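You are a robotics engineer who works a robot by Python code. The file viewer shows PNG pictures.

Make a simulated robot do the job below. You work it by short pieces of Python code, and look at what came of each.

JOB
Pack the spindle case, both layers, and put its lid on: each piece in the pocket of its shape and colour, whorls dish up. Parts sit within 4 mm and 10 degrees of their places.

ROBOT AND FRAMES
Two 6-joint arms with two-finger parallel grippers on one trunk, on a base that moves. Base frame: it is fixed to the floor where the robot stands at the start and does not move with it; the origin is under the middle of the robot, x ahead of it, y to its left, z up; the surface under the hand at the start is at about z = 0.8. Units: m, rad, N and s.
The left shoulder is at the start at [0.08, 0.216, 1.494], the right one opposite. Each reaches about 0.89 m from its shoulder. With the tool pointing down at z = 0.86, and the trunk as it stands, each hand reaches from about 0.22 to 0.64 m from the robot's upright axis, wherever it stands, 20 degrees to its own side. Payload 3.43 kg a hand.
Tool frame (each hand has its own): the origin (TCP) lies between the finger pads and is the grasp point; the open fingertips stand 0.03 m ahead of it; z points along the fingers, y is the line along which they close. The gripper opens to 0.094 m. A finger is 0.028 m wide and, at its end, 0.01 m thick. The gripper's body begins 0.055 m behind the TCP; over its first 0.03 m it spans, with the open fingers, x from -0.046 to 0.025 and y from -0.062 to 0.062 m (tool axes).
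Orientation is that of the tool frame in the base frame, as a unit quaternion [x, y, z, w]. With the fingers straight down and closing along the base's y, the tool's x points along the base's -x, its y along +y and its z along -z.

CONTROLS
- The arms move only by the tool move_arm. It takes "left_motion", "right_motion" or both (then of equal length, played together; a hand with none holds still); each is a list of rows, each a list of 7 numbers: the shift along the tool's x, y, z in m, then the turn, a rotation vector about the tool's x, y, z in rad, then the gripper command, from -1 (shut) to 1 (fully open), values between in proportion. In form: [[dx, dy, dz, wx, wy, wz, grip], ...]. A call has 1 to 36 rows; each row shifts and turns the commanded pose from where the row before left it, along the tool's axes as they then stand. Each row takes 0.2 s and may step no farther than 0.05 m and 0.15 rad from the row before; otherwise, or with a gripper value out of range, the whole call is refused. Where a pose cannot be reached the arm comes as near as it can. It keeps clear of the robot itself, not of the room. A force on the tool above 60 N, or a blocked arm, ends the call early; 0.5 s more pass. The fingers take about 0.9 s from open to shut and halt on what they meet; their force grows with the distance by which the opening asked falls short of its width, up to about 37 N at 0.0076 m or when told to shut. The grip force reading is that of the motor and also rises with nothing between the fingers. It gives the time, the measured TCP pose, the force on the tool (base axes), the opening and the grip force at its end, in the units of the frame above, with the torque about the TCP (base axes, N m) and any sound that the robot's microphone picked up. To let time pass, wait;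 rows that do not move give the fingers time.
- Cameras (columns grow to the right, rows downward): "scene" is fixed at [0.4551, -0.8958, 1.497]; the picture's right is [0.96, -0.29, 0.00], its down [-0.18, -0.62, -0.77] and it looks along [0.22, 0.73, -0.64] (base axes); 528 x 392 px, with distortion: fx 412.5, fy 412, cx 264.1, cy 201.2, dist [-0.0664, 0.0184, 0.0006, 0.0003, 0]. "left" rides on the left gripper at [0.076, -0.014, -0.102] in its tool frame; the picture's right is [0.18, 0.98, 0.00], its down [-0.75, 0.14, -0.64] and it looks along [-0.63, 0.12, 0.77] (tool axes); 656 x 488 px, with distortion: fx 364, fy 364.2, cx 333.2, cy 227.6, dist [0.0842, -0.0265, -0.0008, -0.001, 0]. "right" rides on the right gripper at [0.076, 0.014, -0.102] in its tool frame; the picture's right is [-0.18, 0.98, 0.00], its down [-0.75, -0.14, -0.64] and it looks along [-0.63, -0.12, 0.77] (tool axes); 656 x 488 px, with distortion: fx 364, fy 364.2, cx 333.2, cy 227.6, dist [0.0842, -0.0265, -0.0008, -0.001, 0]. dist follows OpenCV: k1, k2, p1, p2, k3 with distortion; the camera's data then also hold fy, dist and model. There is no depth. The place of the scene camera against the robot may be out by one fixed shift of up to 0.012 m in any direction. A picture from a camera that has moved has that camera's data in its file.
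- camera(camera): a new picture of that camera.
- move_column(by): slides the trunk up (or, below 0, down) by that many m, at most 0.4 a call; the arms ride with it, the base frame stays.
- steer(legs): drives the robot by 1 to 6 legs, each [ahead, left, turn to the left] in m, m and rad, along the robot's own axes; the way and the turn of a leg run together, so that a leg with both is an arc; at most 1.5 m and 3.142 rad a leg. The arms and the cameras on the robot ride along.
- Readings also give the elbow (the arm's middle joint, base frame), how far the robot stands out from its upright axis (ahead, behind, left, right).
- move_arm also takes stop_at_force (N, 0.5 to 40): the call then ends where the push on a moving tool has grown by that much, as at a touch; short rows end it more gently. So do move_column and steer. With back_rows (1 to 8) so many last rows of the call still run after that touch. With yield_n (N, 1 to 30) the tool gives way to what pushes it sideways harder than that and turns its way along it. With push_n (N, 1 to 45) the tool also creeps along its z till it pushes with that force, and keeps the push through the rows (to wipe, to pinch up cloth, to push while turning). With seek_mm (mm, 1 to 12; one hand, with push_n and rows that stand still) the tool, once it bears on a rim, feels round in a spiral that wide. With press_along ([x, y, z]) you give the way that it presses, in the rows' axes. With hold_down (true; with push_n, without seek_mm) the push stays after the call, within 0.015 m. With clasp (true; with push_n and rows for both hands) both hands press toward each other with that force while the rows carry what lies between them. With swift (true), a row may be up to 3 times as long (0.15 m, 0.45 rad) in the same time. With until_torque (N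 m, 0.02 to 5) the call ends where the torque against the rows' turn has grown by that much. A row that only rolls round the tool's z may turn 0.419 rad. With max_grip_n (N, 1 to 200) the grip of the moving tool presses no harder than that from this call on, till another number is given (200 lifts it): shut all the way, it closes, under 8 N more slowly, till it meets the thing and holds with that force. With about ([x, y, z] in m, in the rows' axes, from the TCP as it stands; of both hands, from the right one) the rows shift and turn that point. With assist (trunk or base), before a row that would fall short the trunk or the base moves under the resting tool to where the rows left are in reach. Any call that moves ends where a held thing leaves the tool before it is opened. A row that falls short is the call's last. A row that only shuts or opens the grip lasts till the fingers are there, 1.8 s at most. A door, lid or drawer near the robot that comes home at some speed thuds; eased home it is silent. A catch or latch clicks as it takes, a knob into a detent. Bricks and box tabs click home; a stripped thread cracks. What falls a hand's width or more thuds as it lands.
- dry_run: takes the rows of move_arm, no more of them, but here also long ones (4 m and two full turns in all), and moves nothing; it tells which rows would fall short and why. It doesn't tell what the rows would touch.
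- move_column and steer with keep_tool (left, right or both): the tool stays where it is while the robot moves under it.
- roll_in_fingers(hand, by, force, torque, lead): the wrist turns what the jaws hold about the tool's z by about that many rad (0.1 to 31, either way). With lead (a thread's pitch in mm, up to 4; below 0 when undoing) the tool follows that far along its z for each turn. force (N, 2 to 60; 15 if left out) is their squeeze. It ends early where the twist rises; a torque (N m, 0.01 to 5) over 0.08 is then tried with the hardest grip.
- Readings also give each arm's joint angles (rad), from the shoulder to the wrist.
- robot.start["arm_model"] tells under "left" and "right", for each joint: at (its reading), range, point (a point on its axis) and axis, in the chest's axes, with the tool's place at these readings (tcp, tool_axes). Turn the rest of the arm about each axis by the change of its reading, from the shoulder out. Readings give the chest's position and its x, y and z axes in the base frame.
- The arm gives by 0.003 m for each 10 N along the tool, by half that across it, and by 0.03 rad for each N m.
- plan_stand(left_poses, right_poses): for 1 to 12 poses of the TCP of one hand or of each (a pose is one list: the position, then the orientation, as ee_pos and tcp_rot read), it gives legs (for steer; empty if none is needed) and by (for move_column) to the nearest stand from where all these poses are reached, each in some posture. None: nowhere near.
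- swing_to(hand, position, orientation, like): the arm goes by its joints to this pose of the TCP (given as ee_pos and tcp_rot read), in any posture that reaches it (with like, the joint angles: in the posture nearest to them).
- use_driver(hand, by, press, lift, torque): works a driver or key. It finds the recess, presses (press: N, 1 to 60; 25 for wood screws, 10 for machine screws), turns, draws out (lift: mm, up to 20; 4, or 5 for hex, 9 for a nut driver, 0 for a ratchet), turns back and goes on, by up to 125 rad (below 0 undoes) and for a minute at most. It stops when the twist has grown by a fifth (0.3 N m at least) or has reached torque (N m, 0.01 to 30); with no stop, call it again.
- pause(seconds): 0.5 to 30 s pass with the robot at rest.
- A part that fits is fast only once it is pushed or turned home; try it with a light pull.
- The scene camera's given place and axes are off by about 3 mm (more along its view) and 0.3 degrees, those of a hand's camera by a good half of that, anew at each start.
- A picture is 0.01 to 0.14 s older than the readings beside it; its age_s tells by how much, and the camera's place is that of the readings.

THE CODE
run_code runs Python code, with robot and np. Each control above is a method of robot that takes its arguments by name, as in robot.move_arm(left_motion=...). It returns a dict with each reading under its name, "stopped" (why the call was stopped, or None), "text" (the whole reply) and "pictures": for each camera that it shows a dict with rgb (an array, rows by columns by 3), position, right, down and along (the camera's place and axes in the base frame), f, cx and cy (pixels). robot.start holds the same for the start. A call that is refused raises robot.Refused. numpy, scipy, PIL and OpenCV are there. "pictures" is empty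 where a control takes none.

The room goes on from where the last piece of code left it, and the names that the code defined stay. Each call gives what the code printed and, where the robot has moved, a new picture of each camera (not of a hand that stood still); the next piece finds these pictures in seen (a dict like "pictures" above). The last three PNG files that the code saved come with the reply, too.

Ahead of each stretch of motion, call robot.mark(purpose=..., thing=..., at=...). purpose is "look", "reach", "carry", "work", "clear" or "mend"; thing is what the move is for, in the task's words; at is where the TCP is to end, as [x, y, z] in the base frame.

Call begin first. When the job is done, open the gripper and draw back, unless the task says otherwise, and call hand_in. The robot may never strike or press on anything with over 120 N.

Request:
begin()

```text
The code runs in /workdir/runs/start0.
time_s: 0.0
left_ee_pos: [0.5315, 0.0149, 1.0486]
left_tcp_rot: [0.001, 1.0, 0.0, 0.0]
left_contact_force: [-0.2, -0.2, 0.1]
left_torque: [0.03, 0.01, 0.0]
left_width: 0.094
left_grip_force: 0.1
left_joint angles: [-0.419, 0.426, 0.0, 1.497, 0.0, -1.922, 0.419]
left_elbow: [0.2475, 0.1417, 1.1819]
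right_ee_pos: [0.4541, -0.4742, 1.0479]
right_tcp_rot: [0.0, 1.0, 0.001, 0.0]
right_contact_force: [-0.5, -1.1, -0.1]
right_torque: [-0.02, -0.03, 0.0]
right_width: 0.0939
right_grip_force: 0.0
right_joint angles: [0.606, 0.321, 0.0, 1.656, 0.0, -1.977, -0.606]
right_elbow: [0.2028, -0.3027, 1.1599]
trunk travel left (down, up): [-0.826, 0.014]
robot x, y, heading: [0.0037, 0.001, 0.002]
stands out: [0.582, 0.332, 0.308, 0.537]
chest position: [0.0007, -0.0011, 1.4936]
chest axes: [[1.0, 0.0, -0.0002], [0.0, 1.0, 0.0001], [0.0002, -0.0001, 1.0]]
at 0 s; pictures: scene, right, left
```

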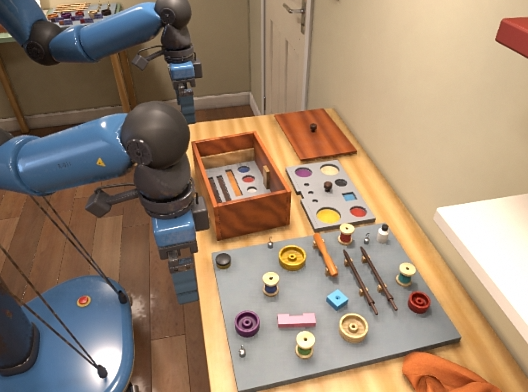

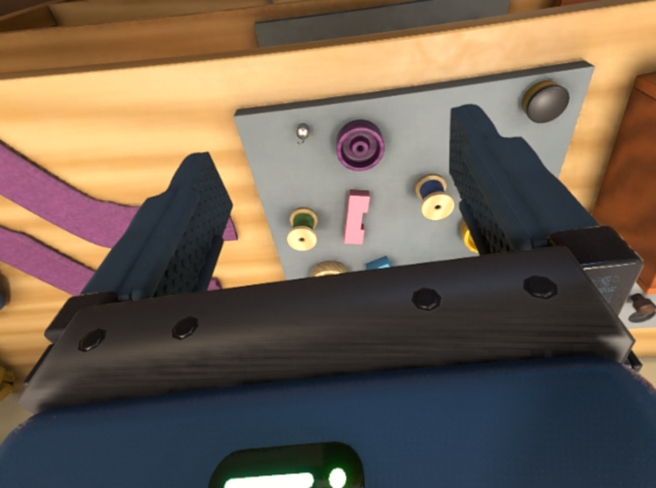

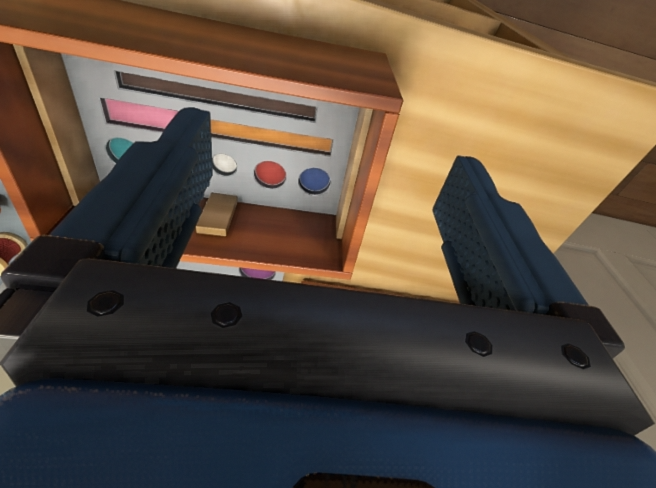

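```python
import cv2, numpy as np
from PIL import Image
S=robot.start
print(S.keys())
for k,v in S['pictures'].items():
    print(k,{kk:(vv if kk!='rgb' else vv.shape) for kk,vv in v.items()})
print(S['arm_model'])
def up(rgb,box,s,name):
    x0,y0,x1,y1=box
    im=Image.fromarray(rgb[y0:y1,x0:x1]).resize(((x1-x0)*s,(y1-y0)*s),Image.BICUBIC); im.save(name)
sc=S['pictures']['scene']['rgb']
up(sc,(180,95,400,250),6,'a.png')
up(sc,(200,210,470,392),5,'b.png')
up(S['pictures']['left']['rgb'],(0,0,420,300),3,'c.png')
```

```text
dict_keys(['stopped', 'text', 'time_s', 'left_ee_pos', 'left_tcp_rot', 'left_contact_force', 'left_torque', 'left_width', 'left_grip_force', 'left_joint angles', 'left_elbow', 'right_ee_pos', 'right_tcp_rot', 'right_contact_force', 'right_torque', 'right_width', 'right_grip_force', 'right_joint angles', 'right_elbow', 'trunk travel left (down, up)', 'robot x, y, heading', 'stands out', 'chest position', 'chest axes', 'pictures', 'arm_model'])
scene {'position': array([ 0.4551, -0.8958,  1.497 ]), 'right': array([ 0.9581, -0.2863,  0.    ]), 'down': array([-0.1842, -0.6164, -0.7656]), 'along': array([ 0.2192,  0.7335, -0.6433]), 'f': 412.5, 'cx': 264.1, 'cy': 201.2, 'fy': 412.0, 'dist': array([-0.0664,  0.0184,  0.0006,  0.0003,  0.    ]), 'model': 'radial', 'age_s': 0.087, 'rgb': (392, 528, 3)}
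right {'position': array([ 0.38  , -0.4622,  1.1501]), 'right': array([ 1.832e-01,  9.831e-01, -6.000e-04]), 'down': array([ 0.7539, -0.1401,  0.6418]), 'along': array([ 0.6309, -0.118 , -0.7668]), 'f': 364.0, 'cx': 333.2, 'cy': 227.6, 'fy': 364.2, 'dist': array([ 0.0842, -0.0265, -0.0008, -0.001 ,  0.    ]), 'model': 'radial', 'age_s': 0.088, 'rgb': (488, 656, 3)}
left {'position': array([4.541e-01, 9.000e-04, 1.150e+00]), 'right': array([-1.840e-01,  9.829e-01, -4.000e-04]), 'down': array([0.7527, 0.1412, 0.6431]), 'along': array([ 0.6322,  0.118 , -0.7658]), 'f': 364.0, 'cx': 333.2, 'cy': 227.6, 'fy': 364.2, 'dist': array([ 0.0842, -0.0265, -0.0008, -0.001 ,  0.    ]), 'model': 'radial', 'age_s': 0.09, 'rgb': (488, 656, 3)}
{'left': {'at': [-0.41905, 0.42516, 0.0, 1.49679, 0.0, -1.92196, 0.41905], 'range': [[-1.8675, 1.8675], [-1.15192, 2.16421], [0.0, 0.0], [0.03491, 2.56563], [-2.86234, 2.86234], [-2.00713, 2.00713], [-3.00197, 3.00197]], 'point': [[0.0796, 0.2158, 0.1021], [0.0797, 0.2158, 0.0002], [0.1206, 0.1975, -0.0988], [0.2471, 0.1412, -0.3147], [0.3459, 0.0972, -0.3144], [0.5311, 0.0147, -0.2401], [0.5311, 0.0147, -0.3101]], 'axis': [[-0.0002, 0.0001, 1.0], [-0.4068, -0.9135, 0.0], [0.0, 0.0, 0.0], [-0.4068, -0.9135, 0.0], [-0.8577, 0.382, -0.3442], [-0.4068, -0.9135, -0.0001], [-0.0003, 0.0001, 1.0]], 'slides': [False, False, False, False, False, False, False], 'tcp': [0.5312, 0.0147, -0.4451], 'tool_axes': [[-1.0, 0.0, -0.0003], [0.0, 1.0, -0.0001], [0.0003, -0.0001, -1.0]]}, 'right': {'at': [0.60528, 0.32097, 0.0, 1.65702, 0.0, -1.97816, -0.60528], 'range': [[-1.8675, 1.8675], [-1.15192, 2.16421], [0.0, 0.0], [0.03491, 2.56563], [-2.86234, 2.86234], [-2.00713, 2.00713], [-3.00197, 3.00197]], 'point': [[0.0796, -0.2155, 0.1021], [0.0797, -0.2155, 0.0002],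 [0.1079, -0.235, -0.1029], [0.2027, -0.3006, -0.332], [0.2915, -0.362, -0.3257], [0.4545, -0.4748, -0.2401], [0.4545, -0.4748, -0.3101]], 'axis': [[0.0002, -0.0001, -1.0], [-0.569, -0.8224, -0.0001], [0.0, 0.0, 0.0], [-0.569, -0.8224, -0.0001], [0.755, -0.5224, 0.3964], [-0.569, -0.8224, 0.0], [0.0002, -0.0002, -1.0]], 'slides': [False, False, False, False, False, False, False], 'tcp': [0.4545, -0.4748, -0.4451], 'tool_axes': [[-1.0, 0.0, -0.0002], [0.0, 1.0, -0.0002], [0.0002, -0.0002, -1.0]]}}
at 0 s; pictures: a.png, b.png, c.png
```

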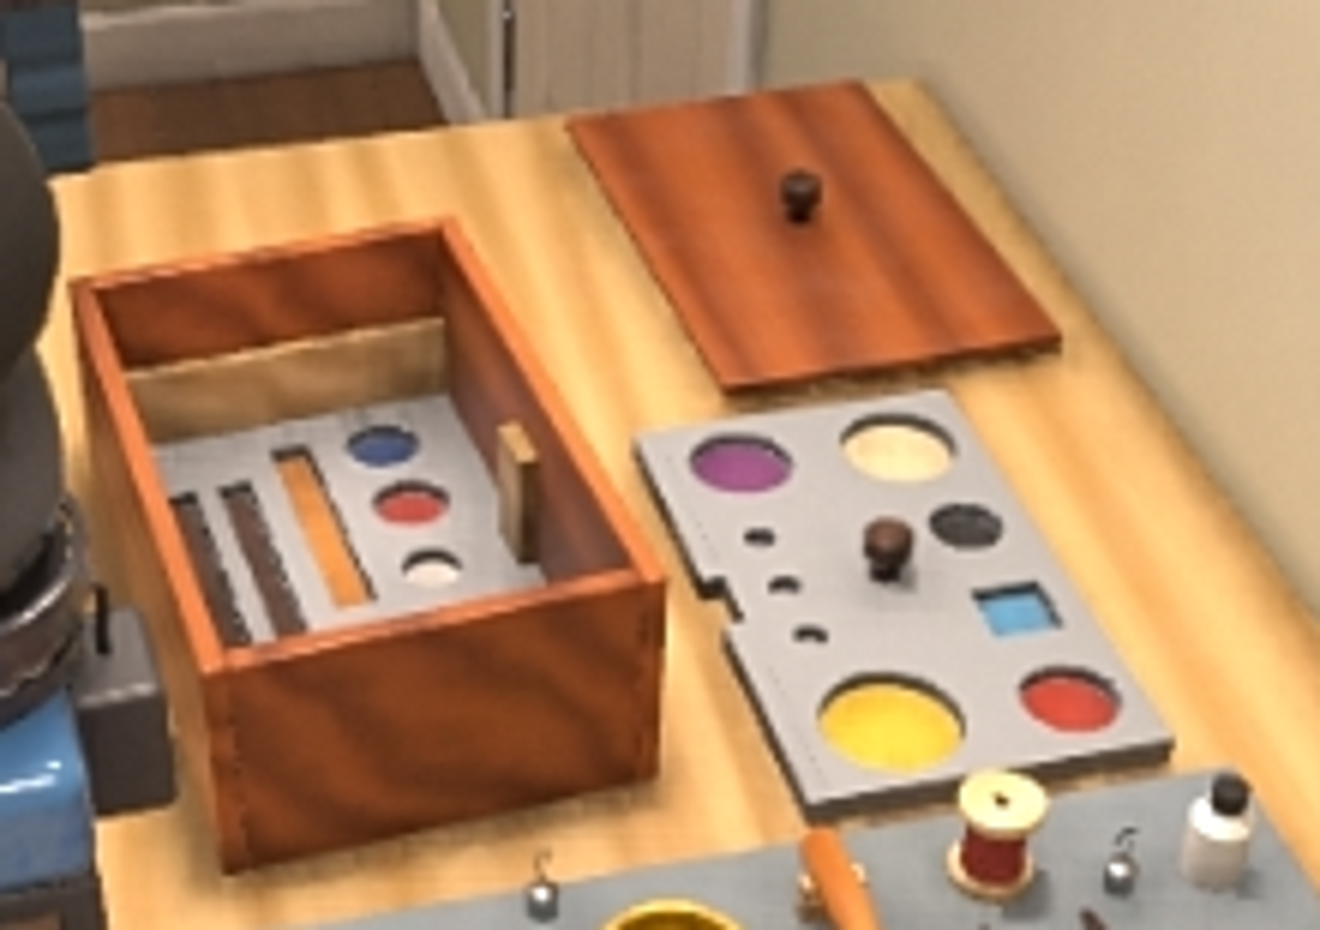

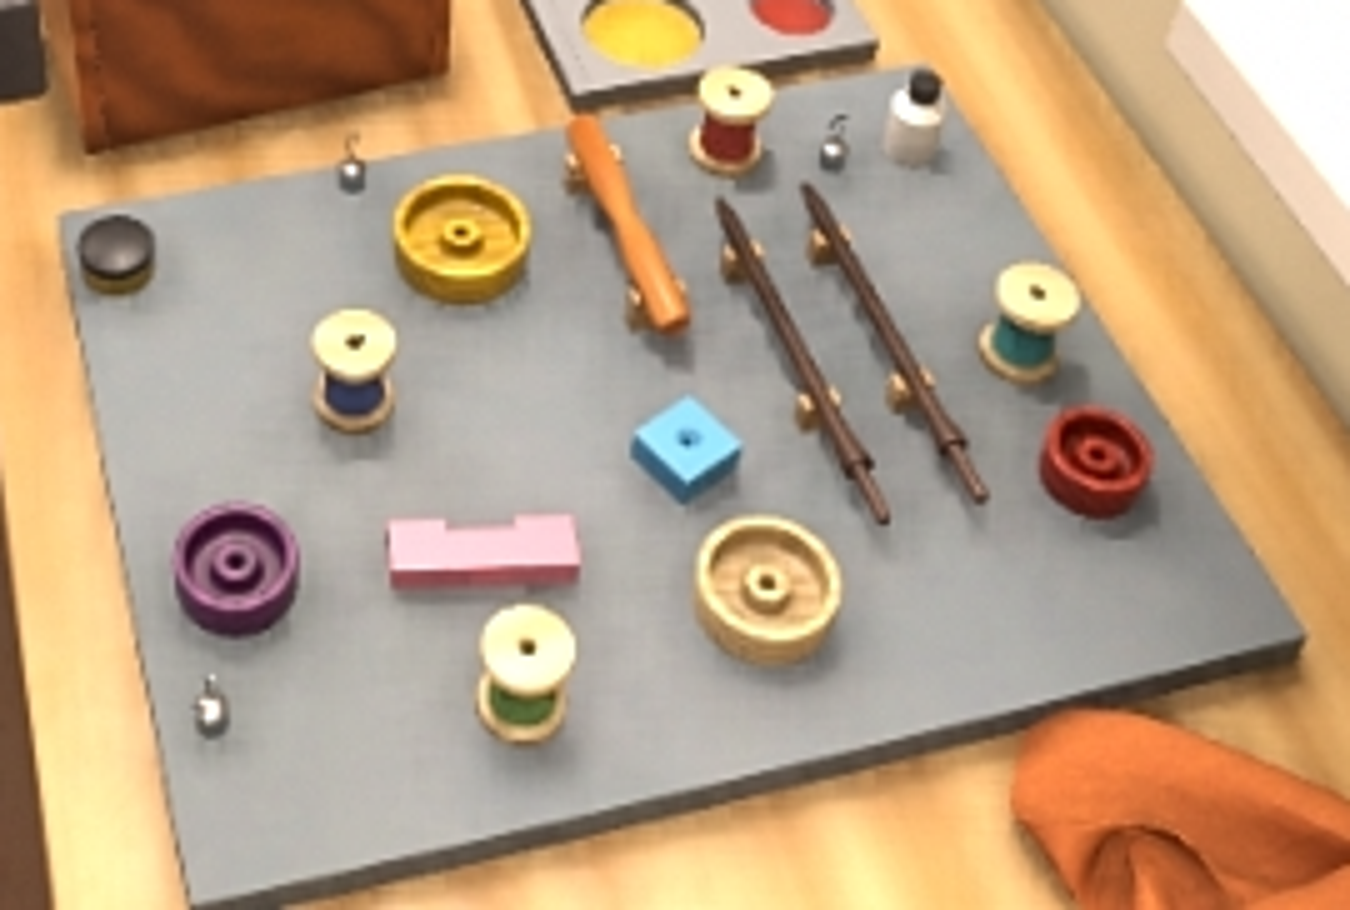

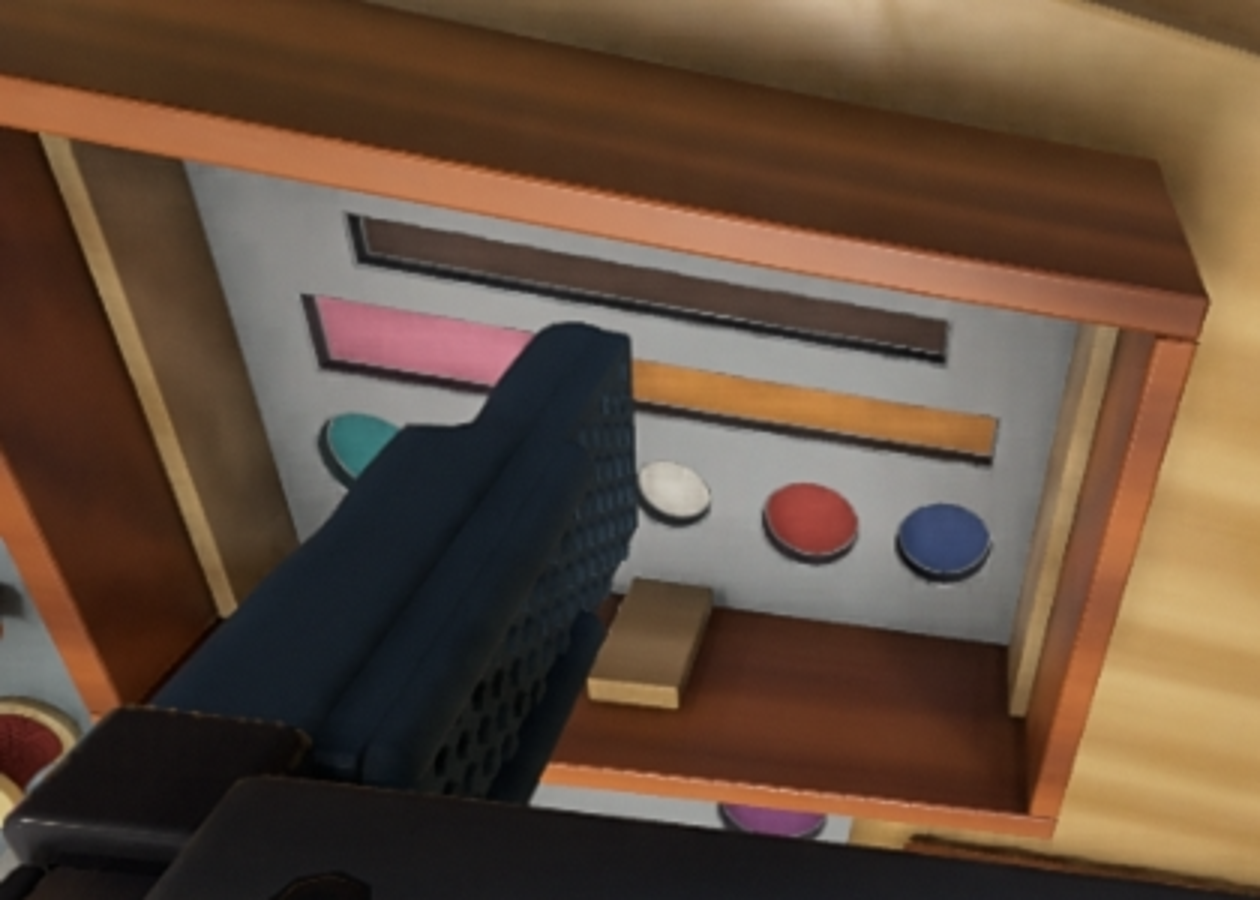

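```python
from scipy.spatial.transform import Rotation as Rot
from scipy.optimize import least_squares
from PIL import ImageDraw
def camR(c):
    R=np.array([c['right'],c['down'],c['along']],float)
    U,_,V=np.linalg.svd(R); return U@V
def Kof(c): return np.array([[c['f'],0,c['cx']],[0,c.get('fy',c['f']),c['cy']],[0,0,1.]])
def ray(c,uv):
    p=cv2.undistortPointsIter(np.array(uv,float).reshape(-1,1,2),Kof(c),np.array(c['dist'],float),None,None,(3,50,1e-9)).reshape(-1,2)
    d=np.c_[p,np.ones(len(p))]@camR(c)
    d/=np.linalg.norm(d,axis=1)[:,None]
    return d if np.ndim(uv)>1 else d[0]
def onz(c,uv,z):
    d=ray(c,uv); o=np.array(c['position'],float)
    if d.ndim==1: return o+d*(z-o[2])/d[2]
    return o+d*((z-o[2])/d[:,2])[:,None]
def proj(c,P):
    P=np.array(P,float); q=(P.reshape(-1,3)-np.array(c['position']))@camR(c).T
    x=q[:,0]/q[:,2]; y=q[:,1]/q[:,2]; k1,k2,p1,p2,k3=c['dist']; r2=x*x+y*y
    f=1+k1*r2+k2*r2*r2+k3*r2**3
    xd=x*f+2*p1*x*y+p2*(r2+2*x*x); yd=y*f+p1*(r2+2*y*y)+2*p2*x*y
    uv=np.c_[c['f']*xd+c['cx'],c.get('fy',c['f'])*yd+c['cy']]
    return uv if P.ndim>1 else uv[0]
def tri(obs):
    A=np.zeros((3,3));b=np.zeros(3)
    for c,uv in obs:
        d=ray(c,uv);M=np.eye(3)-np.outer(d,d);A+=M;b+=M@np.array(c['position'])
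    P=np.linalg.solve(A,b)
    return P,[np.round(proj(c,P)-np.array(uv),1) for c,uv in obs]
def zoom(c,box,s,name,grid=20,pts=None,lines=None):
    rgb=c['rgb'] if isinstance(c,dict) else c
    x0,y0,x1,y1=box
    im=Image.fromarray(rgb[y0:y1,x0:x1]).resize(((x1-x0)*s,(y1-y0)*s),Image.BICUBIC)
    d=ImageDraw.Draw(im)
    T=lambda u,v:((u-x0+.5)*s,(v-y0+.5)*s)
    if grid:
        for u in range(-(-x0//grid)*grid,x1,grid):
            X=T(u,0)[0]; d.line([X,0,X,8],fill=(0,255,0)); d.text((X+2,8),str(u),fill=(0,255,0))
            for v in range(-(-y0//grid)*grid,y1,grid):
                Y=T(u,v)[1]; d.ellipse([X-1,Y-1,X+1,Y+1],fill=(0,255,0))
        for v in range(-(-y0//grid)*grid,y1,grid):
            Y=T(0,v)[1]; d.line([0,Y,8,Y],fill=(0,255,0)); d.text((10,Y-5),str(v),fill=(0,255,0))
    if pts is not None:
        for p in pts:
            X,Y=T(*p); d.line([X-5,Y,X+5,Y],fill=(255,0,255)); d.line([X,Y-5,X,Y+5],fill=(255,0,255))
    if lines is not None:
        for L in lines:
            d.line([T(*p) for p in L],fill=(0,255,255))
    im.save(name)
P0=S['pictures']; np.set_printoptions(precision=4,suppress=True)
zoom(P0['right'],(220,40,620,300),3,'a.png')
zoom(P0['scene'],(205,230,345,392),7,'b.png',grid=10)
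zoom(P0['scene'],(300,210,470,360),7,'c.png',grid=10)
```

```text
at 0 s; pictures: a.png, b.png, c.png
```

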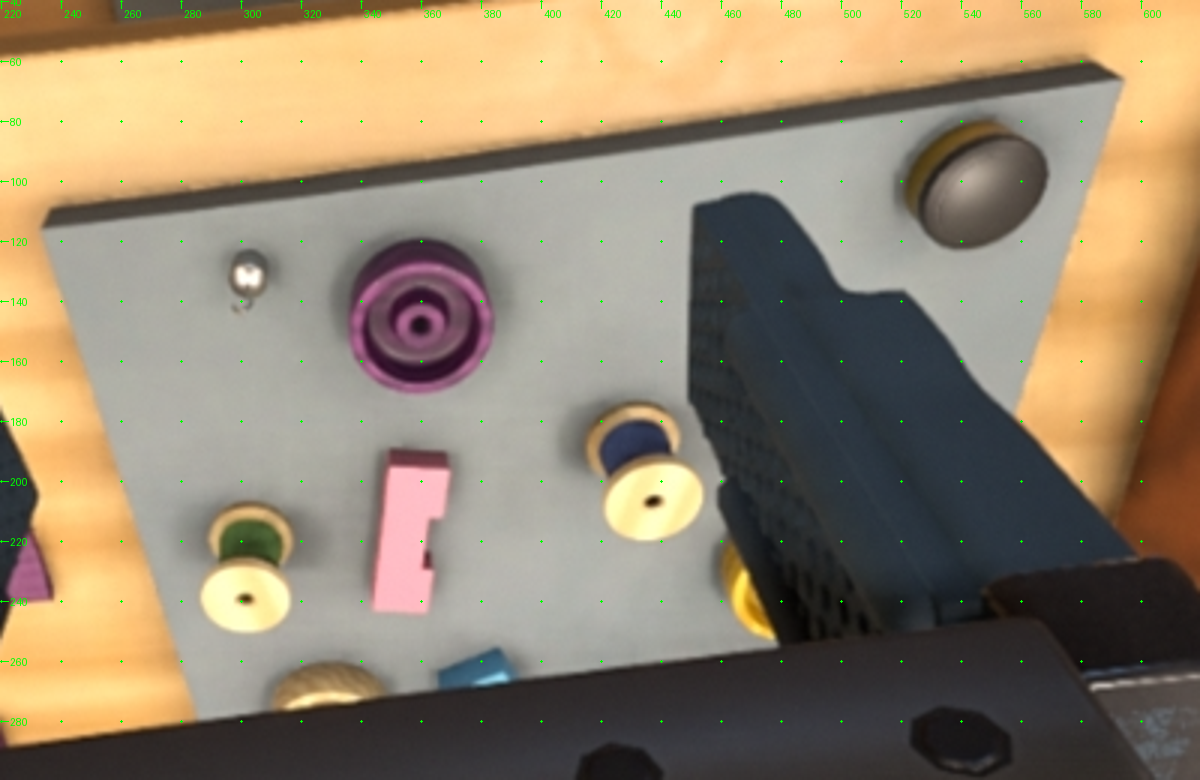

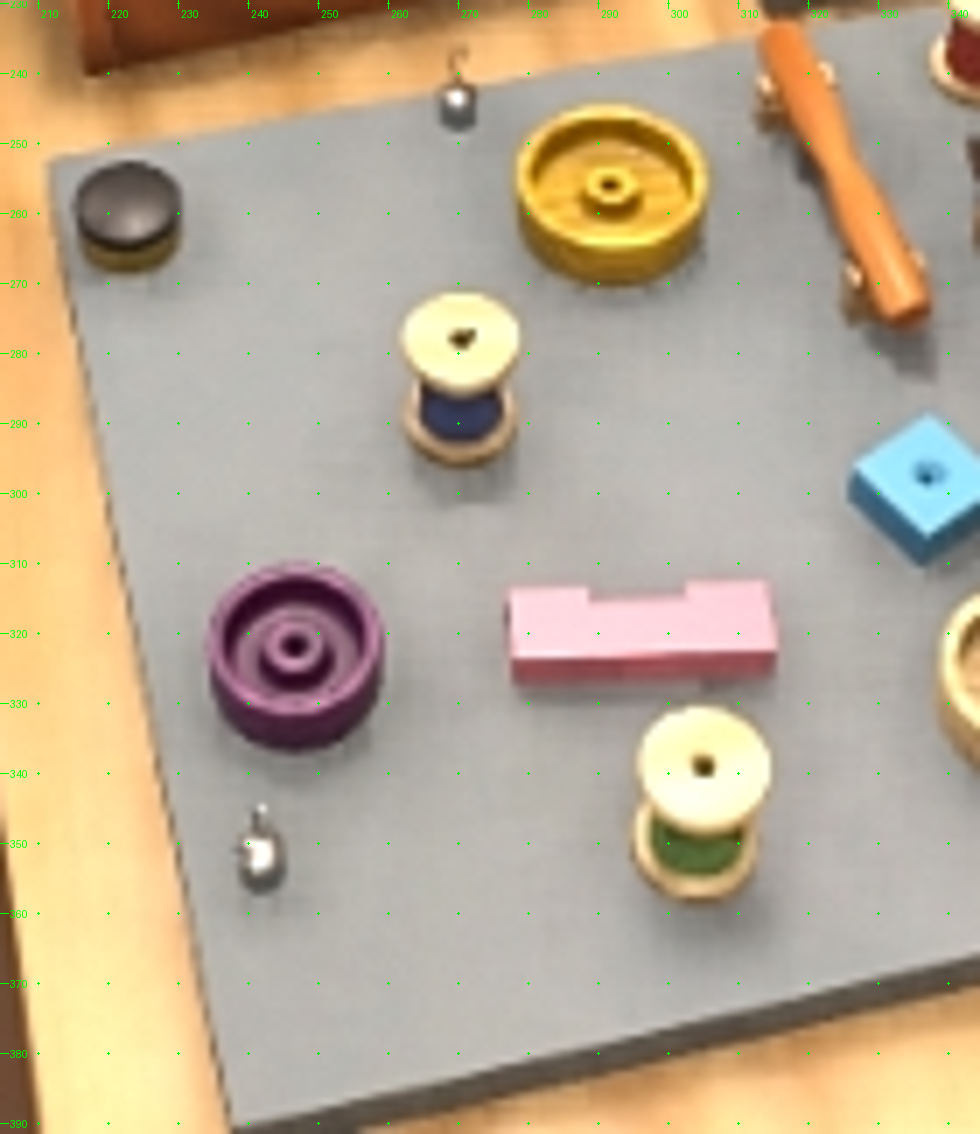

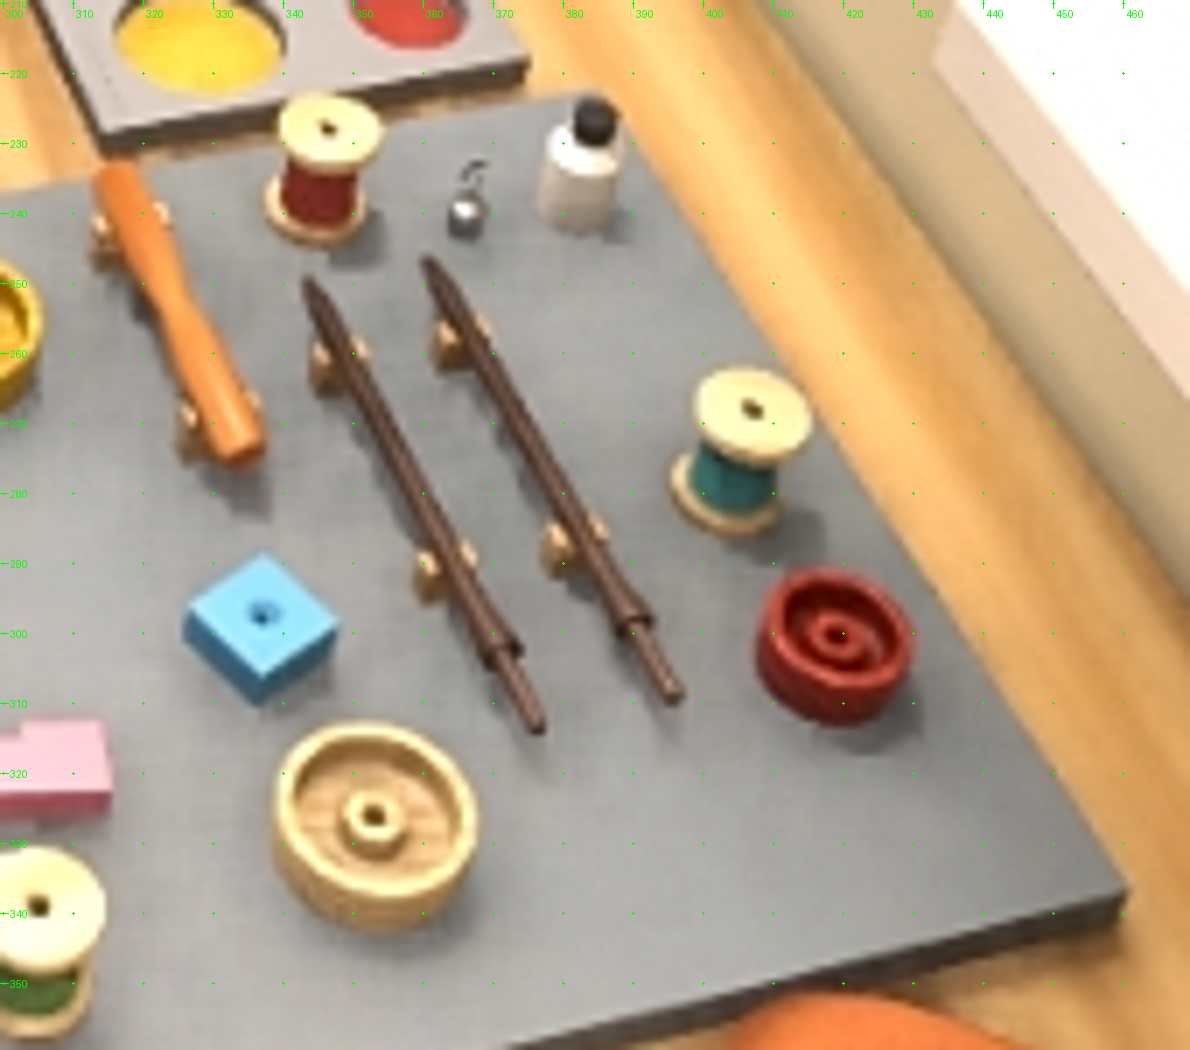

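```python
def z2(box,s,X,Y): return (box[0]+X/s-.5, box[1]+Y/s-.5)
bR=(220,40,620,300); bS=(205,230,345,392)
pairs={'green top':((245,598),(703,766)),'blue top':((653,501),(462,338)),'purple hub':((421,324),(294,646)),
'mat c1':((42,229),(232,1130)),'mat c2':((1124,79),(47,159)),
'pink c1':((387,465),(512,657)),'pink c2':((449,467),(509,588)),'pink c3':((429,613),(768,580)),'pink c4':((372,610),(777,650))}
for k,(a,b) in pairs.items():
    P,e=tri([(P0['right'],z2(bR,3,*a)),(P0['scene'],z2(bS,7,*b))]); print(k,P,e)
zoom(P0['left'],(0,0,420,300),3,'a.png')
zoom(P0['scene'],(185,120,305,250),9,'b.png',grid=10)
zoom(P0['scene'],(265,100,385,235),9,'c.png',grid=10)
```

```text
green top [ 0.6331 -0.5436  0.8563] [array([1.1, 1.4]), array([-0.6,  1. ])]
blue top [ 0.6156 -0.3988  0.8576] [array([1.9, 2. ]), array([-0.6,  1.3])]
purple hub [ 0.5481 -0.4669  0.8351] [array([1. , 1.5]), array([-0.6,  0.7])]
mat c1 [ 0.5029 -0.5803  0.8171] [array([0.3, 0.4]), array([-0.2,  0.2])]
mat c2 [ 0.5201 -0.2646  0.8219] [array([2.7, 2.4]), array([-0.6,  1.2])]
pink c1 [ 0.6023 -0.4857  0.8323] [array([1.5, 1.9]), array([-0.8,  1.2])]
pink c2 [ 0.6085 -0.4641  0.8308] [array([1.6, 2.1]), array([-0.8,  1.3])]
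pink c3 [ 0.6779 -0.4807  0.8291] [array([1.2, 1.4]), array([-0.5,  1.1])]
pink c4 [ 0.6715 -0.5027  0.83  ] [array([1.3, 1.5]), array([-0.6,  1.1])]
at 0 s; pictures: a.png, b.png, c.png
```

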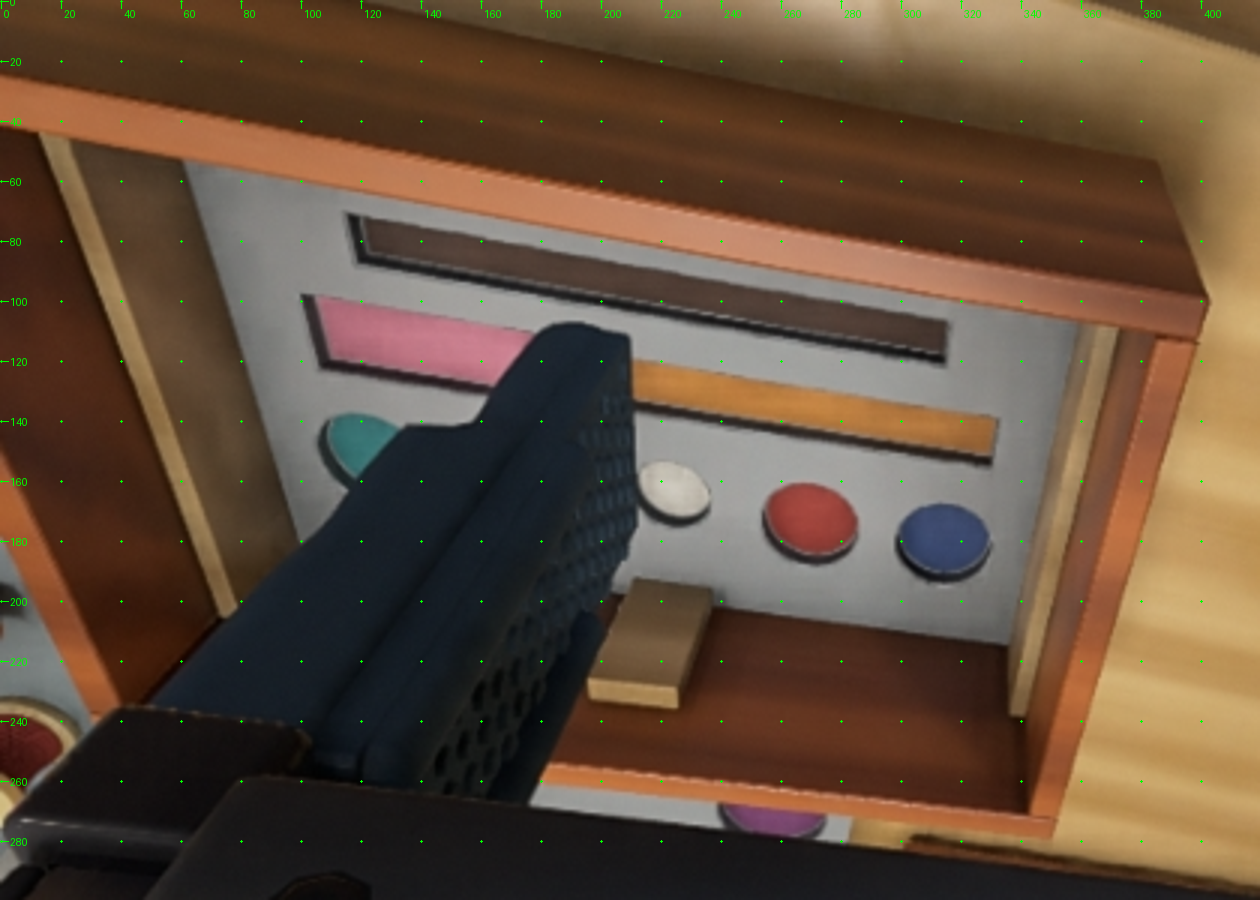

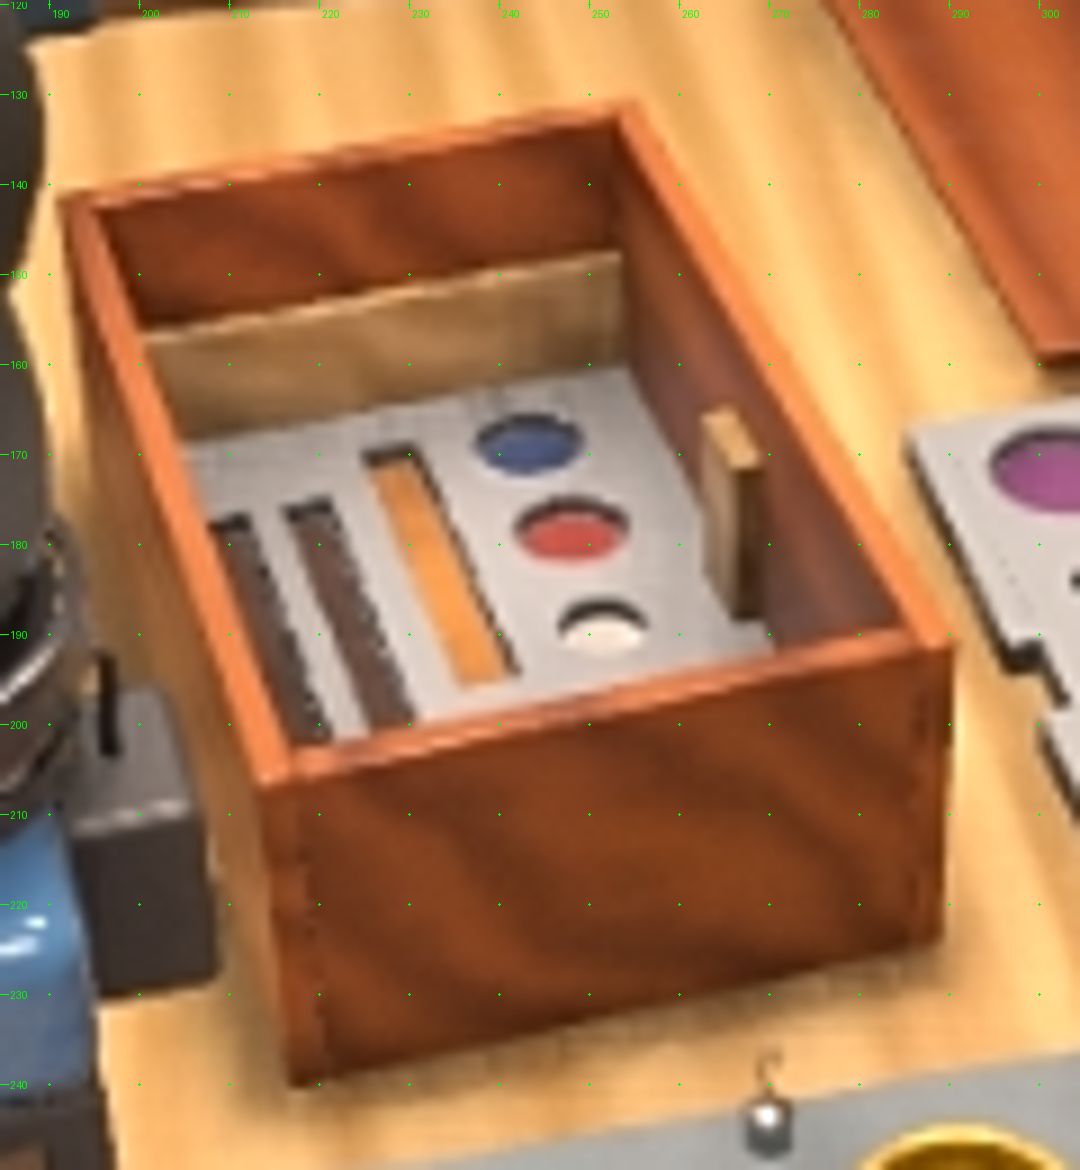

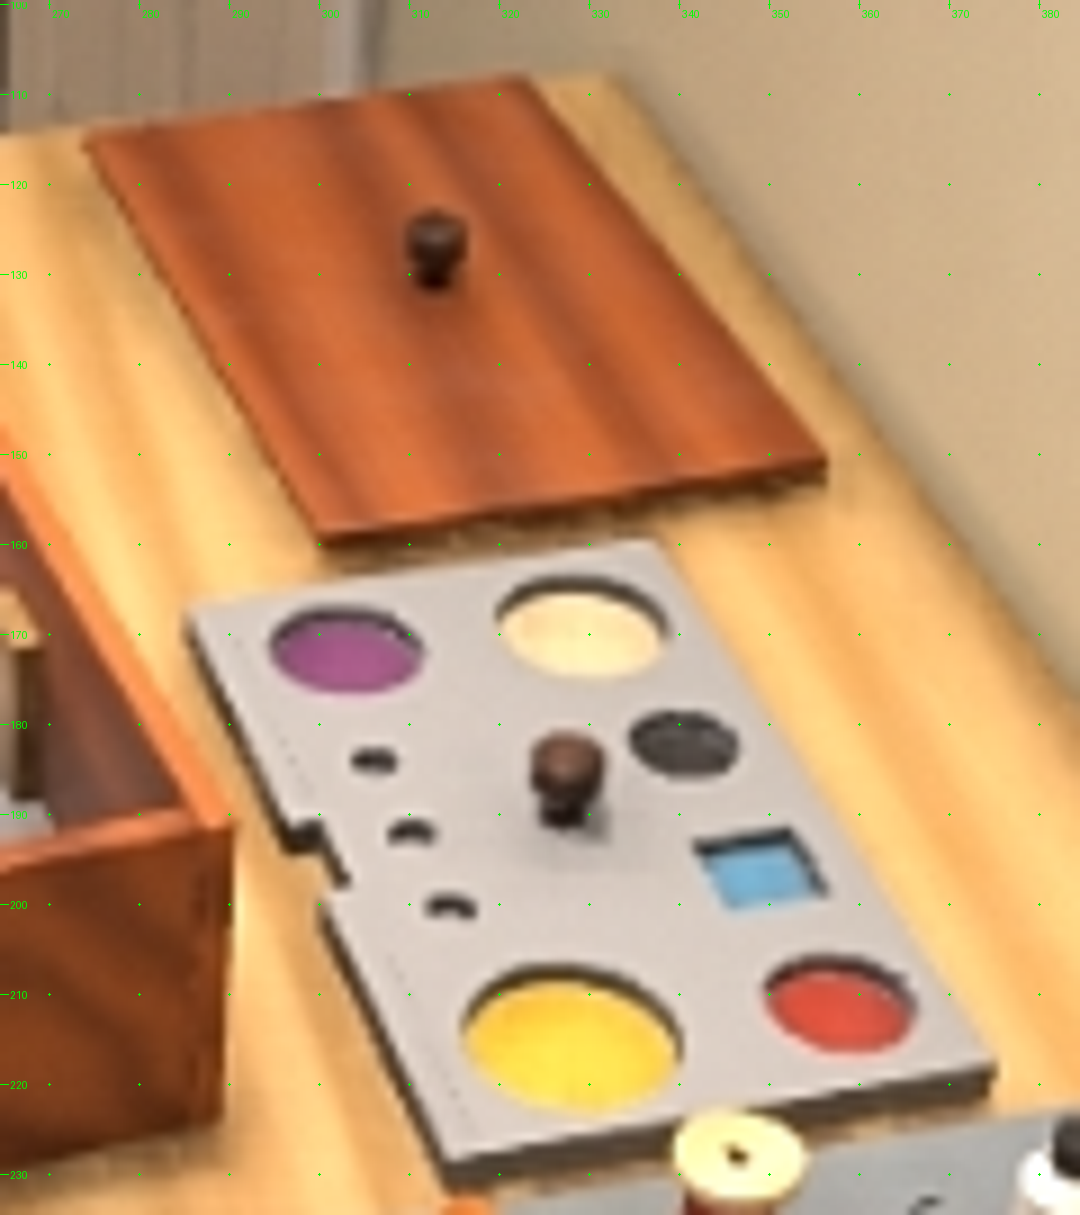

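```python
bL=(0,0,420,300); bB=(185,120,305,250); bT=(265,100,385,235)
pairsL={'rim near-left':((1209,299),(60,200)),'rim far-left':((1054,836),(632,99)),'blue pocket':((944,541),(528,444)),
'red pocket':((811,522),(571,529)),'white pocket':((673,492),(603,628)),'orange c1':((998,418),(361,452)),'orange c2':((992,464),(417,443)),
'brown c1':((951,321),(283,507)),'brown c2':((945,366),(329,497)),'ledge far':((1008,717),(618,251)),'floor far':((1008,645),(627,366))}
OB=[]
for k,(a,b) in pairs.items(): OB.append((k,'right',z2(bR,3,*a),z2(bS,7,*b)))
for k,(a,b) in pairsL.items(): OB.append((k,'left',z2(bL,3,*a),z2(bB,9,*b)))
def shifted(c,t,w=np.zeros(3)):
    d=dict(c); d['position']=np.array(c['position'])+t
    R=Rot.from_rotvec(w).as_matrix()
    for k in('right','down','along'): d[k]=R@np.array(c[k])
    return d
def res(x):
    sc=shifted(P0['scene'],x[:3],x[3:6]); cs={'right':shifted(P0['right'],x[6:9],x[9:12]),'left':shifted(P0['left'],x[12:15],x[15:18])}
    r=[]
    for k,h,a,b in OB:
        P,e=tri2([(cs[h],a),(sc,b)]); r+=list(np.ravel(e)/0.4)
    r+=list(x[:3]/0.007)+list(x[3:6]/0.004)+list(x[6:9]/0.0015)+list(x[9:12]/0.0025)+list(x[12:15]/0.0015)+list(x[15:18]/0.0025)
    return np.array(r)
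def tri2(obs):
    P,_=tri(obs); return P,[proj(c,P)-np.array(uv) for c,uv in obs]
o=least_squares(res,np.zeros(18),x_scale=0.001); x=o.x; print(x)
SC=shifted(P0['scene'],x[:3],x[3:6]); cs={'right':shifted(P0['right'],x[6:9],x[9:12]),'left':shifted(P0['left'],x[12:15],x[15:18])}
for k,h,a,b in OB: print(k,*tri([(cs[h],a),(SC,b)]))
```

```text
[ 0.0024 -0.0042 -0.0059 -0.0002  0.0016  0.0019 -0.0008  0.0003  0.0006
  0.0005  0.0004 -0.0007  0.0007 -0.0001 -0.0003 -0.0006 -0.0012  0.0008]
green top [ 0.6356 -0.546   0.85  ] [array([-0.1, -0.1]), array([ 0. , -0.1])]
blue top [ 0.6185 -0.3986  0.8496] [array([-0.1, -0.1]), array([ 0., -0.])]
purple hub [ 0.5506 -0.4675  0.8256] [array([-0.1, -0.1]), array([ 0. , -0.1])]
mat c1 [ 0.5044 -0.5832  0.8088] [array([-0.2, -0.3]), array([ 0.1, -0.1])]
mat c2 [ 0.5229 -0.2582  0.8079] [array([-0., -0.]), array([ 0., -0.])]
pink c1 [ 0.605  -0.487   0.8242] [array([0.3, 0.4]), array([-0.1,  0.2])]
pink c2 [ 0.6113 -0.465   0.8226] [array([0.3, 0.4]), array([-0.2,  0.2])]
pink c3 [ 0.6806 -0.4821  0.8224] [array([-0.2, -0.2]), array([ 0.1, -0.1])]
pink c4 [ 0.6742 -0.5044  0.8234] [array([-0., -0.]), array([ 0., -0.])]
rim near-left [0.5385 0.0638 0.9035] [array([ 0. , -0.1]), array([ 0., -0.])]
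rim far-left [0.7167 0.0674 0.9061] [array([-0.1, -0.4]), array([ 0.1, -0.1])]
blue pocket [0.6681 0.0197 0.8173] [array([0. , 0.2]), array([-0.1,  0.1])]
red pocket [ 0.6693 -0.0274  0.8176] [array([0. , 0.5]), array([-0.1,  0.1])]
white pocket [ 0.6667 -0.0748  0.8164] [array([0. , 0.1]), array([-0.,  0.])]
orange c1 [0.6174 0.0299 0.8179] [array([0., 0.]), array([-0.,  0.])]
orange c2 [0.6352 0.0312 0.8166] [array([0. , 0.3]), array([-0.1,  0.1])]
brown c1 [0.5888 0.0099 0.8171] [array([ 0. , -0.1]), array([ 0., -0.])]
brown c2 [0.6032 0.0102 0.8176] [array([-0. , -0.1]), array([ 0., -0.])]
ledge far [0.7065 0.0502 0.8627] [array([-0. , -0.1]), array([ 0., -0.])]
floor far [0.7089 0.0508 0.8185] [array([-0. , -0.1]), array([ 0., -0.])]
at 0 s; pictures: none, as the robot has not moved
```

```python
bC=(300,210,470,360)
def sc_(b,s,X,Y,z): return onz(SC,z2(b,s,X,Y),z)
items={'red spool':(bC,7,329,128,.85),'teal spool':(bC,7,752,410,.85),'bottle cap':(bC,7,595,113,.85),'bottle base':(bC,7,577,207,.808),
'hook3':(bC,7,465,217,.815),'red whorl':(bC,7,835,636,.826),'cream whorl':(bC,7,374,817,.826),'blue sq':(bC,7,263,614,.824),
'sp1 tip':(bC,7,306,277,.826),'sp1 end':(bC,7,537,727,.826),'sp2 tip':(bC,7,427,257,.826),'sp2 end':(bC,7,675,695,.826),
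'nost a':(bC,7,115,172,.828),'nost b':(bC,7,242,452,.828),'mat c3':(bC,7,1127,887,.808),
'yellow':(bS,7,610,185,.826),'tin':(bS,7,129,203,.826),'hook1':(bS,7,260,862,.815),'hook2':(bS,7,458,107,.815),
'case nr':(bB,9,260,787,.905),'case fr':(bB,9,953,645,.905),'case nr bottom':(bB,9,290,1087,.80),'case fr bottom':(bB,9,942,940,.80),
'key top a':(bB,9,702,414,.88),'key top b':(bB,9,762,462,.88),
'tray nl':(bT,9,187,610,.812),'tray fl':(bT,9,655,538,.812),'tray fr':(bT,9,996,1065,.812),'tray nr':(bT,9,447,1162,.812),'tray knob':(bT,9,567,755,.84),'tray knob base':(bT,9,562,815,.812),
'lid nl':(bT,9,82,143,.815),'lid fl':(bT,9,522,72,.815),'lid fr':(bT,9,827,455,.815),'lid nr':(bT,9,323,537,.815),'lid knob':(bT,9,436,228,.84),'lid knob base':(bT,9,433,281,.815)}
for k,v in items.items(): print(k,sc_(*v))
zoom(P0['scene'],(0,0,528,392),3,'a.png',grid=0)
```

```text
red spool [ 0.8243 -0.3113  0.85  ]
teal spool [ 0.8919 -0.4556  0.85  ]
bottle cap [ 0.9102 -0.3298  0.85  ]
bottle base [ 0.9114 -0.3314  0.808 ]
hook3 [ 0.8691 -0.3306  0.815 ]
red whorl [ 0.8864 -0.5192  0.826 ]
cream whorl [ 0.7366 -0.534   0.826 ]
blue sq [ 0.7363 -0.4635  0.824 ]
sp1 tip [ 0.8019 -0.3492  0.826 ]
sp1 end [ 0.7915 -0.5214  0.826 ]
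sp2 tip [ 0.8425 -0.3524  0.826 ]
sp2 end [ 0.833  -0.5233  0.826 ]
nost a [ 0.7609 -0.2899  0.828 ]
nost b [ 0.7527 -0.4103  0.828 ]
mat c3 [ 0.9286 -0.6045  0.808 ]
yellow [ 0.6861 -0.3356  0.826 ]
tin [ 0.5419 -0.3005  0.826 ]
hook1 [ 0.5273 -0.5203  0.815 ]
hook2 [ 0.6541 -0.2802  0.815 ]
case nr [ 0.5437 -0.219   0.905 ]
case fr [ 0.7222 -0.2151  0.905 ]
case nr bottom [ 0.5434 -0.217   0.8   ]
case fr bottom [ 0.7243 -0.2126  0.8   ]
key top a [ 0.6999 -0.0657  0.88  ]
key top b [ 0.7094 -0.0929  0.88  ]
tray nl [0.7863 0.0003 0.812 ]
tray fl [ 0.9448 -0.0047  0.812 ]
tray fr [ 0.9288 -0.2645  0.812 ]
tray nr [ 0.7711 -0.2569  0.812 ]
tray knob [ 0.8543 -0.1361  0.84  ]
tray knob base [ 0.8585 -0.1296  0.812 ]
lid nl [0.8451 0.296  0.815 ]
lid fl [1.0272 0.3025 0.815 ]
lid fr [1.0183 0.0202 0.815 ]
lid nr [0.8399 0.0223 0.815 ]
lid knob [0.9311 0.1575 0.84  ]
lid knob base [0.9342 0.1631 0.815 ]
at 0 s; pictures: a.png
```

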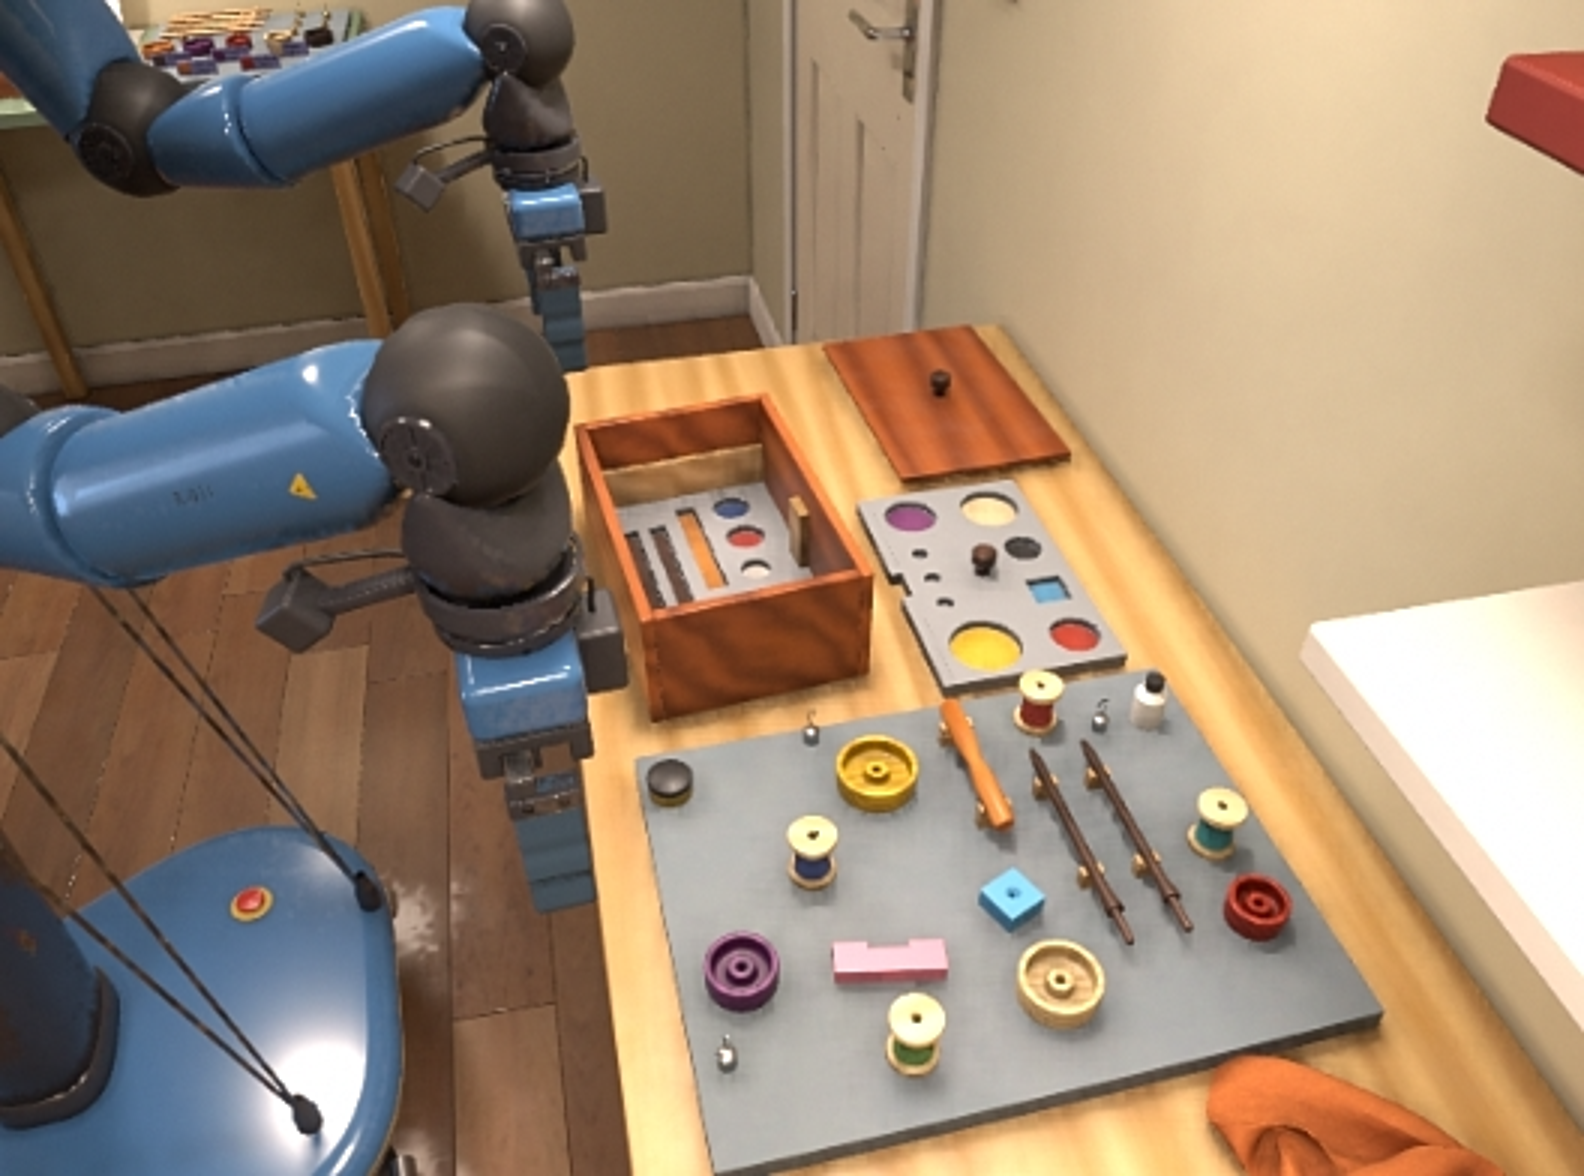

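```python
def gam(rgb,g=0.6): return (255*(rgb/255.)**g).astype(np.uint8)
zoom(gam(P0['right']['rgb']),(0,0,656,488),2,'a.png',grid=40)
zoom(gam(P0['left']['rgb']),(0,0,656,488),2,'b.png',grid=40)
zoom(gam(P0['scene']['rgb']),(0,200,240,392),5,'c.png',grid=20)
q=[0,1,0,0]
for nm,ps in {'far':[[0.911,-0.33,0.86],[0.886,-0.519,0.845]],'all':[[0.911,-0.33,0.86],[0.886,-0.519,0.845],[0.668,0.02,0.86],[0.668,0.02,0.98],[0.527,-0.52,0.845],[0.565,-0.08,0.85],[0.565,-0.08,0.96]]}.items():
    try:
        r=robot.plan_stand(right_poses=[p+q for p in ps]); print(nm,r if r is None else {k:v for k,v in r.items()})
    except Exception as e: print(e)
print('table edge',onz(P0['right'],[(0,77),(300,45),(650,2)],0.8))
print('table far',onz(SC,[(333,108),(385,178),(445,263),(510,350)],0.8))
```

```text
far {'stopped': None, 'text': 'legs: [[0.15, -0.225, 0.0], [0.0, 0.0, 0.524]]\nby: -0.3', 'legs': [[0.15, -0.225, 0.0], [0.0, 0.0, 0.524]], 'by': -0.3, 'pictures': {}}
all {'stopped': None, 'text': 'legs: None\nby: None', 'legs': None, 'by': None, 'pictures': {}}
table edge [[ 0.4412 -0.7768  0.8   ]
 [ 0.459  -0.5065  0.8   ]
 [ 0.4844 -0.2251  0.8   ]]
table far [[ 1.0746  0.3151  0.8   ]
 [ 1.0438 -0.1122  0.8   ]
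 [ 1.016  -0.4333  0.8   ]
 [ 1.0053 -0.6544  0.8   ]]
at 0 s; pictures: scene, a.png, b.png, c.png
```

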